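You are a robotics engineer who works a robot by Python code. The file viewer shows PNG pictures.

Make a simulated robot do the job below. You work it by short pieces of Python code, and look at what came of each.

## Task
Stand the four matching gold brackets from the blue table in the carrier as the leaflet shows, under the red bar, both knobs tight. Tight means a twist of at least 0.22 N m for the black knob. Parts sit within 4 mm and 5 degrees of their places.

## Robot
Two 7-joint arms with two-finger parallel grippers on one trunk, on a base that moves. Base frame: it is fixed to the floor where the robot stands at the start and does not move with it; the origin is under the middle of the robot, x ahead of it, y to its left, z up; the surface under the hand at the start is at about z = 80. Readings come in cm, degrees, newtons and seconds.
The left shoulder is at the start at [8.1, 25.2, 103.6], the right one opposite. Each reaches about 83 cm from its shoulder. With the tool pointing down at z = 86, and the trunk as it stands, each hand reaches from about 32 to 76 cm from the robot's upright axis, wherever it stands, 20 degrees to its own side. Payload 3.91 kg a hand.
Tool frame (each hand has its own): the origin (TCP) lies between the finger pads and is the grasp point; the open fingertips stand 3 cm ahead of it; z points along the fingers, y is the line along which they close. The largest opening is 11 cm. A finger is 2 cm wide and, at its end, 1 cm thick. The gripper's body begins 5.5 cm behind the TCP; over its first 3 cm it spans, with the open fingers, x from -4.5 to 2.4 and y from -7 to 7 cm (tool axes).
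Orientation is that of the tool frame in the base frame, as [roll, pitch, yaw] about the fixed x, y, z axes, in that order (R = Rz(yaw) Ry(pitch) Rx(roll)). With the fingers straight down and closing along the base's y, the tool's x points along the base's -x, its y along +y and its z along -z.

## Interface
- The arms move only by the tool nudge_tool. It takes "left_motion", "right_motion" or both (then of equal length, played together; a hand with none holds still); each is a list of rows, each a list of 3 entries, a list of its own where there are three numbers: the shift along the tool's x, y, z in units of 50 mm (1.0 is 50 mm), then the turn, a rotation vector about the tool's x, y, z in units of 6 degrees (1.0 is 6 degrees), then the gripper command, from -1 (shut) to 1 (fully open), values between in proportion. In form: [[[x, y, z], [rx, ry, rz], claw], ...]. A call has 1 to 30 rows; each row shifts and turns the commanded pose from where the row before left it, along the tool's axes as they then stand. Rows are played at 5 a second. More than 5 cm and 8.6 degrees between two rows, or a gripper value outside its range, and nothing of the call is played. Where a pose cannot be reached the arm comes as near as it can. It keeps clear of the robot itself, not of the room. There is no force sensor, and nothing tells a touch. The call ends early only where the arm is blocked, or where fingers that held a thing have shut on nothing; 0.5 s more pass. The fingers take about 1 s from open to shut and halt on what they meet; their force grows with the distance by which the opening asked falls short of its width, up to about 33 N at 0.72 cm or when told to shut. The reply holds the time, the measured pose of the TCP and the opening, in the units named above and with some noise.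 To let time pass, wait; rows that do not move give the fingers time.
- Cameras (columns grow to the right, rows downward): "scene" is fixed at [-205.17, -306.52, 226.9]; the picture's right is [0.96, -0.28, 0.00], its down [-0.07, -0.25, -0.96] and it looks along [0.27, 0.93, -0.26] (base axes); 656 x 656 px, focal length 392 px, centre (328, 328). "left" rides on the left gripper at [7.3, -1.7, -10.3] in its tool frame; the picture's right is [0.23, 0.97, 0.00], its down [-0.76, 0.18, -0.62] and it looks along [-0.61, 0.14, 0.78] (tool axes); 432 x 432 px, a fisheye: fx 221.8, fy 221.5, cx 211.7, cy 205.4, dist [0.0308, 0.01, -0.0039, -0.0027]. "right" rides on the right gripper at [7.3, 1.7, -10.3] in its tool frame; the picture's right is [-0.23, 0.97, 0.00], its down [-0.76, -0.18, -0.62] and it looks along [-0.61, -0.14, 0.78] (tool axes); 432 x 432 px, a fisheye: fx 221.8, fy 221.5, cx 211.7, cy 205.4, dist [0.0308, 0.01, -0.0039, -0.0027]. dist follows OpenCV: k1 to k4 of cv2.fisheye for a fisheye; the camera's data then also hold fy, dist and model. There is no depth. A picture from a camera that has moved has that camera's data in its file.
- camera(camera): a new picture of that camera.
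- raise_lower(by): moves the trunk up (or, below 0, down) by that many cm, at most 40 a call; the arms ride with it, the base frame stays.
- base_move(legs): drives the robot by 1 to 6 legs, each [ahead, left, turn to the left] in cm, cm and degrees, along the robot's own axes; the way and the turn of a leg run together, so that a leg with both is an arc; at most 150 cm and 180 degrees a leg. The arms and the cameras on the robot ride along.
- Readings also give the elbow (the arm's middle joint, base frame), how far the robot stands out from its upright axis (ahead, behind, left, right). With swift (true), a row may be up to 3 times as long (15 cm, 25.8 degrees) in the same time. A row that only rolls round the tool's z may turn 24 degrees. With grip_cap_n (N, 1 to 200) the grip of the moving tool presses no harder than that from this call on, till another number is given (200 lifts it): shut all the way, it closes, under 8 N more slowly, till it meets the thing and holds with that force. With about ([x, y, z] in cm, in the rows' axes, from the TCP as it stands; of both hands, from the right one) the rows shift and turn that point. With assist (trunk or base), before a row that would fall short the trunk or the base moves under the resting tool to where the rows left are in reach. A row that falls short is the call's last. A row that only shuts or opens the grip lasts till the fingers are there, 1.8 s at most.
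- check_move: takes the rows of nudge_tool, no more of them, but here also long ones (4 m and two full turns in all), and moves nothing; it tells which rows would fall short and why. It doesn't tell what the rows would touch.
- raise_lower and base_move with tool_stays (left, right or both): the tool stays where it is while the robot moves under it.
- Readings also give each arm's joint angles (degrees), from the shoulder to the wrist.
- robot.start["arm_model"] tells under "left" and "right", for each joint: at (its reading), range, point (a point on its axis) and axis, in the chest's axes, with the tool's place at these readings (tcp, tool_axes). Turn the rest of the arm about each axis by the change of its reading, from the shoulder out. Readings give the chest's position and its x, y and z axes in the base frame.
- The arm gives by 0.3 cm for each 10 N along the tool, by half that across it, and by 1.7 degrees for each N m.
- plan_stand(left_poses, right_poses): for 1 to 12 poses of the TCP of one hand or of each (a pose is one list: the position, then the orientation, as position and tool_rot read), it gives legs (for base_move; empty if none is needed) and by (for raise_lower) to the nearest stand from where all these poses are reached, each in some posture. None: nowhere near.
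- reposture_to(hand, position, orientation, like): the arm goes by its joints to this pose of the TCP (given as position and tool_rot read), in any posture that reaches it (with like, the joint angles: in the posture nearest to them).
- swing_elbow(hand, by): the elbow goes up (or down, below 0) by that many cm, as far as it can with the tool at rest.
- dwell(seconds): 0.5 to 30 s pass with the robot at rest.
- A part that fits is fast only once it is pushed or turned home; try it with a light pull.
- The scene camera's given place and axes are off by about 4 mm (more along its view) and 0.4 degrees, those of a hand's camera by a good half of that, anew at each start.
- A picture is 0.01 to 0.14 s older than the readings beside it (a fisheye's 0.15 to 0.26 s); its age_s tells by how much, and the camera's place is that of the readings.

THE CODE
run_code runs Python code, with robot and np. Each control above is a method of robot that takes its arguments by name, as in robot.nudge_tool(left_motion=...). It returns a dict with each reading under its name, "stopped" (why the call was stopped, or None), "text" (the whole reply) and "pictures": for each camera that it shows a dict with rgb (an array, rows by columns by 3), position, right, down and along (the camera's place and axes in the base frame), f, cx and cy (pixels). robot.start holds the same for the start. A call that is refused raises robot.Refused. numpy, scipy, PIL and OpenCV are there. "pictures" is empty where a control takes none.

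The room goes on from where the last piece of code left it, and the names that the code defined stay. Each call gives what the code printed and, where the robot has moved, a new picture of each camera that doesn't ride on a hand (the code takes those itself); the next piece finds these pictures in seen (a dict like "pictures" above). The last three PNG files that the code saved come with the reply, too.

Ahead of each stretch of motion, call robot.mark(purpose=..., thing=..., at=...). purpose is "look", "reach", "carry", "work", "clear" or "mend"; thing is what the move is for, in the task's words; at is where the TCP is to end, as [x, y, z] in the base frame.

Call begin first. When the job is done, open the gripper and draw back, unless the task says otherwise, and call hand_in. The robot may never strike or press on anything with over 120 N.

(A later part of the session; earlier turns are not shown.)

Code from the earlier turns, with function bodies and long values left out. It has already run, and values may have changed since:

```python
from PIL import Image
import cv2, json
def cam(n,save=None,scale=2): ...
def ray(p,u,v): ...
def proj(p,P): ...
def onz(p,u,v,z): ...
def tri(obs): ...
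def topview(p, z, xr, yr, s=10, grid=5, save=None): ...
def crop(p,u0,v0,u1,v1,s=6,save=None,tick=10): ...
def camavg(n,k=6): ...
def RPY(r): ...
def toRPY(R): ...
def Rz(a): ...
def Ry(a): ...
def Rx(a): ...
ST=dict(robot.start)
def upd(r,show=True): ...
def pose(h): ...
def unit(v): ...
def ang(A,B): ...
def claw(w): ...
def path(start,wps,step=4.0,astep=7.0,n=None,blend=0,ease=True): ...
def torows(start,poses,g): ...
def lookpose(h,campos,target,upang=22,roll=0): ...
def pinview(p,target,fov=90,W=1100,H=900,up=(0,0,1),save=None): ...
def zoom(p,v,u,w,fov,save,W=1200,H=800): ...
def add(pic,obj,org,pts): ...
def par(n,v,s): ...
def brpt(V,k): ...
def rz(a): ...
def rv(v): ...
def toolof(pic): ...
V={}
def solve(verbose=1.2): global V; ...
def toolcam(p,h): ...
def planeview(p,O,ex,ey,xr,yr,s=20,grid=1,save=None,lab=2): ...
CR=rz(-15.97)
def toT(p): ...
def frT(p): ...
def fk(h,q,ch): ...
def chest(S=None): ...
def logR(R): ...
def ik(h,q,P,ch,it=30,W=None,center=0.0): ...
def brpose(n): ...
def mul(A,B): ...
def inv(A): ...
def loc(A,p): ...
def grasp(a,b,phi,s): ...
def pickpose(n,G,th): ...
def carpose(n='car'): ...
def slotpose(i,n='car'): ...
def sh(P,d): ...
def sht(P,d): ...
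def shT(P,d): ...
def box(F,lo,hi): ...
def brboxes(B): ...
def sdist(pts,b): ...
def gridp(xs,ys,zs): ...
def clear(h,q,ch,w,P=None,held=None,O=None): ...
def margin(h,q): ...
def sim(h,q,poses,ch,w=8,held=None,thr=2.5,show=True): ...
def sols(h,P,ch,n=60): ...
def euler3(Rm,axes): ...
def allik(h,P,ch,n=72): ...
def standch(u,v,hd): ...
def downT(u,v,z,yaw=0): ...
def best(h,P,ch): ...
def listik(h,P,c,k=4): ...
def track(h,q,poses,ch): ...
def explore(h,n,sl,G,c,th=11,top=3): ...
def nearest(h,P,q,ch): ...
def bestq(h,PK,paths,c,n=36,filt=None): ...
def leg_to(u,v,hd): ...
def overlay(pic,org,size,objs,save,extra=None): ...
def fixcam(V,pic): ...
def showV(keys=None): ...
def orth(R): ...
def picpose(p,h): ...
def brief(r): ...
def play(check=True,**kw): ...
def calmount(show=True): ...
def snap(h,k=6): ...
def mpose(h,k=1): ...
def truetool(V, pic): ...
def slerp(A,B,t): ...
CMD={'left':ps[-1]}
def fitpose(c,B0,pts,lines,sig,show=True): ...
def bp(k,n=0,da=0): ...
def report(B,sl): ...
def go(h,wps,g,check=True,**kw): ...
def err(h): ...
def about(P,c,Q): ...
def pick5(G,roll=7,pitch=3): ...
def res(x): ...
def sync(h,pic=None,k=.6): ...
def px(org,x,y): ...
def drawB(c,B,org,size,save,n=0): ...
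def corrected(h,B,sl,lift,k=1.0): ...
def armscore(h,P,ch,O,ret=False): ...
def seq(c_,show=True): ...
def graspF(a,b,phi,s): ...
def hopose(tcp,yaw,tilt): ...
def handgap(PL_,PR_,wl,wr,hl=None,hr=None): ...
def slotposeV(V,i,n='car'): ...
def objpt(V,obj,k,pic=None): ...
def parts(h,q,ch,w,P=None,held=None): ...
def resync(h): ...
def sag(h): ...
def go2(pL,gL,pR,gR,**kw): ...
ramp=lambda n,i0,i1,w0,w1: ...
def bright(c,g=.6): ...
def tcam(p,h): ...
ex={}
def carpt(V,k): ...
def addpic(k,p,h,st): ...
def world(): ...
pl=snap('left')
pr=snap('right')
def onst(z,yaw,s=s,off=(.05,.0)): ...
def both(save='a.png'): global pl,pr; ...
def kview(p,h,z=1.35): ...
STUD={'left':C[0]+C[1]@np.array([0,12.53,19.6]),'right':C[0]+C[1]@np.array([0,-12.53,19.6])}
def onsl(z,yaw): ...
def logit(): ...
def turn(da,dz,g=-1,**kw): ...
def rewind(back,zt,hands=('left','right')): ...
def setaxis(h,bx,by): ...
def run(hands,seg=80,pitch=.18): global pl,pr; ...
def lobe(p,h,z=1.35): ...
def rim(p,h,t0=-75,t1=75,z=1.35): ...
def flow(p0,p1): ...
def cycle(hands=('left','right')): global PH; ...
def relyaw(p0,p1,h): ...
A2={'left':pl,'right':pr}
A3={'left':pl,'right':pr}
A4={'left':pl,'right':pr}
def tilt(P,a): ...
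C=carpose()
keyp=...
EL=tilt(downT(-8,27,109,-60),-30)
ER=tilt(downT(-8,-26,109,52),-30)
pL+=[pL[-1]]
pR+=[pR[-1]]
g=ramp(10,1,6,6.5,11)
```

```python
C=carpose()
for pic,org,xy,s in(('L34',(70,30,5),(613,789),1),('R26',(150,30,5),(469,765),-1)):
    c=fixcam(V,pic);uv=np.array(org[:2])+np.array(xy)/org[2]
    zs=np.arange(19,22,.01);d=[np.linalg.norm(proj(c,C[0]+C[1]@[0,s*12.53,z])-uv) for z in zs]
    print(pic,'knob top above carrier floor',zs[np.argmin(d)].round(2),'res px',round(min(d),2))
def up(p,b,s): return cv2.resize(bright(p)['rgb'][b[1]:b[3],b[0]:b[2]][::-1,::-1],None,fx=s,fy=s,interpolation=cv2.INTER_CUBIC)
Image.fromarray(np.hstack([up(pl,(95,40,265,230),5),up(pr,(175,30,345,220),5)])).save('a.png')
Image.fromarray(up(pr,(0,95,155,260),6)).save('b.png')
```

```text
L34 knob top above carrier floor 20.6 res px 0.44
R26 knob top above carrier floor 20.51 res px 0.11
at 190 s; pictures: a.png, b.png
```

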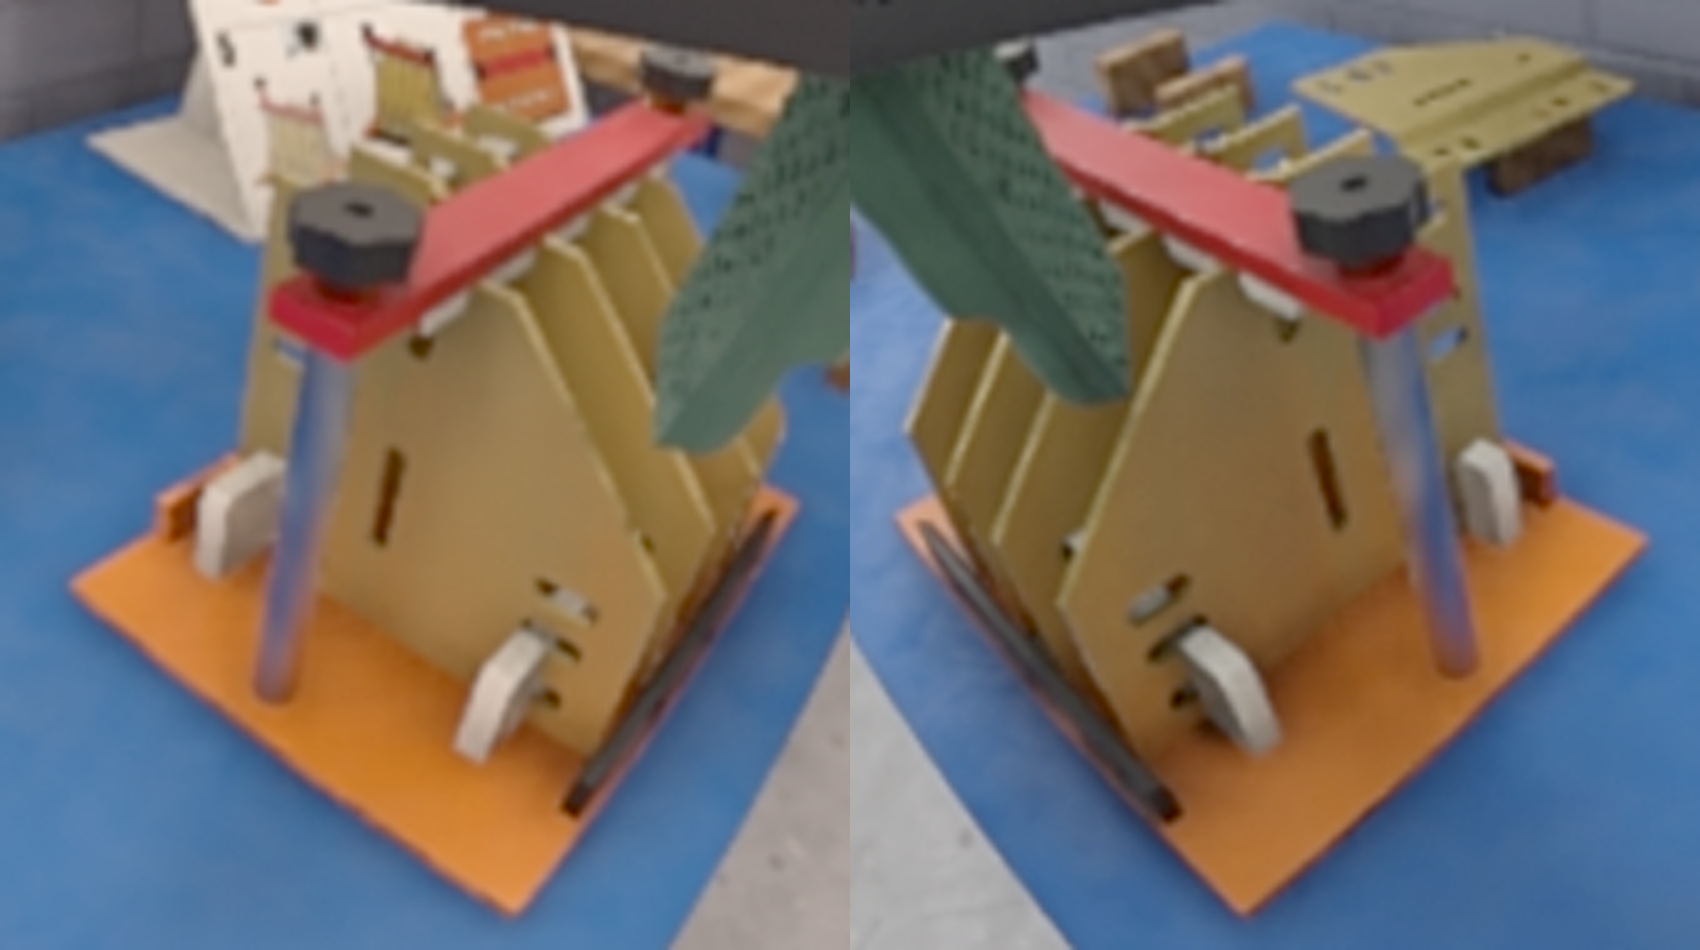

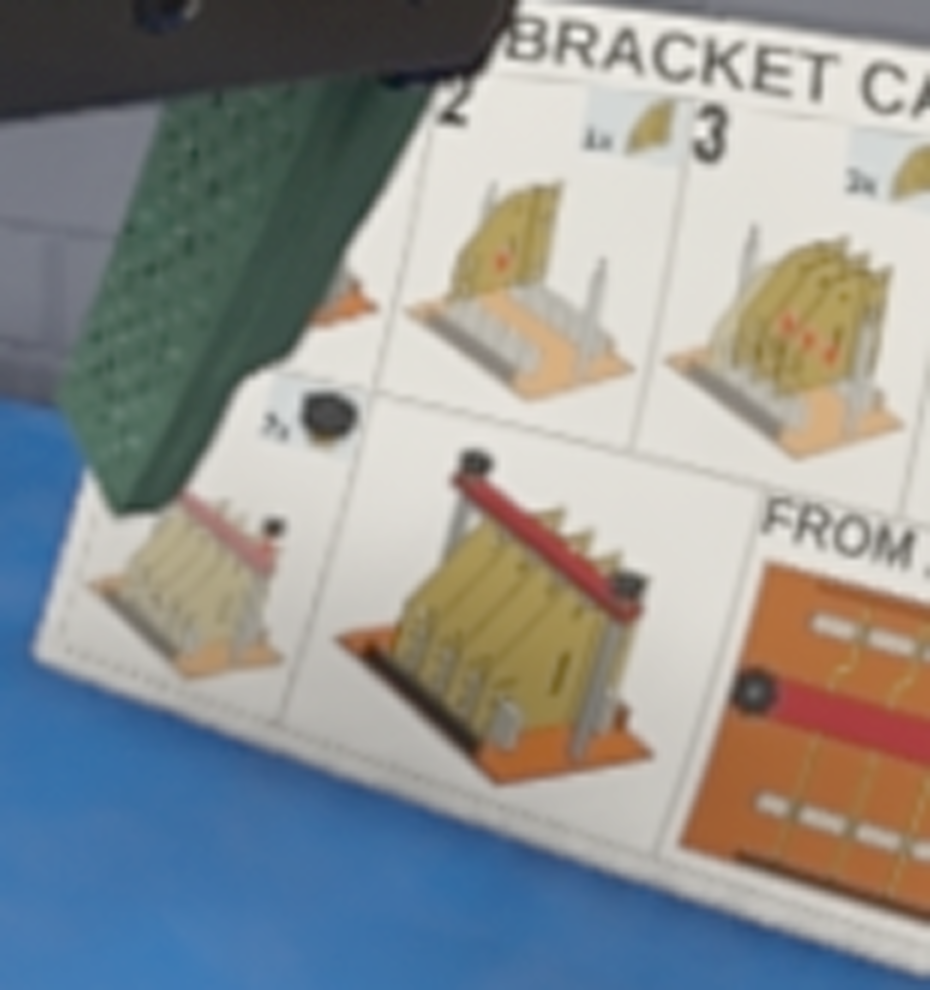

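Request:
hand_in()

```text
Handed in.
```

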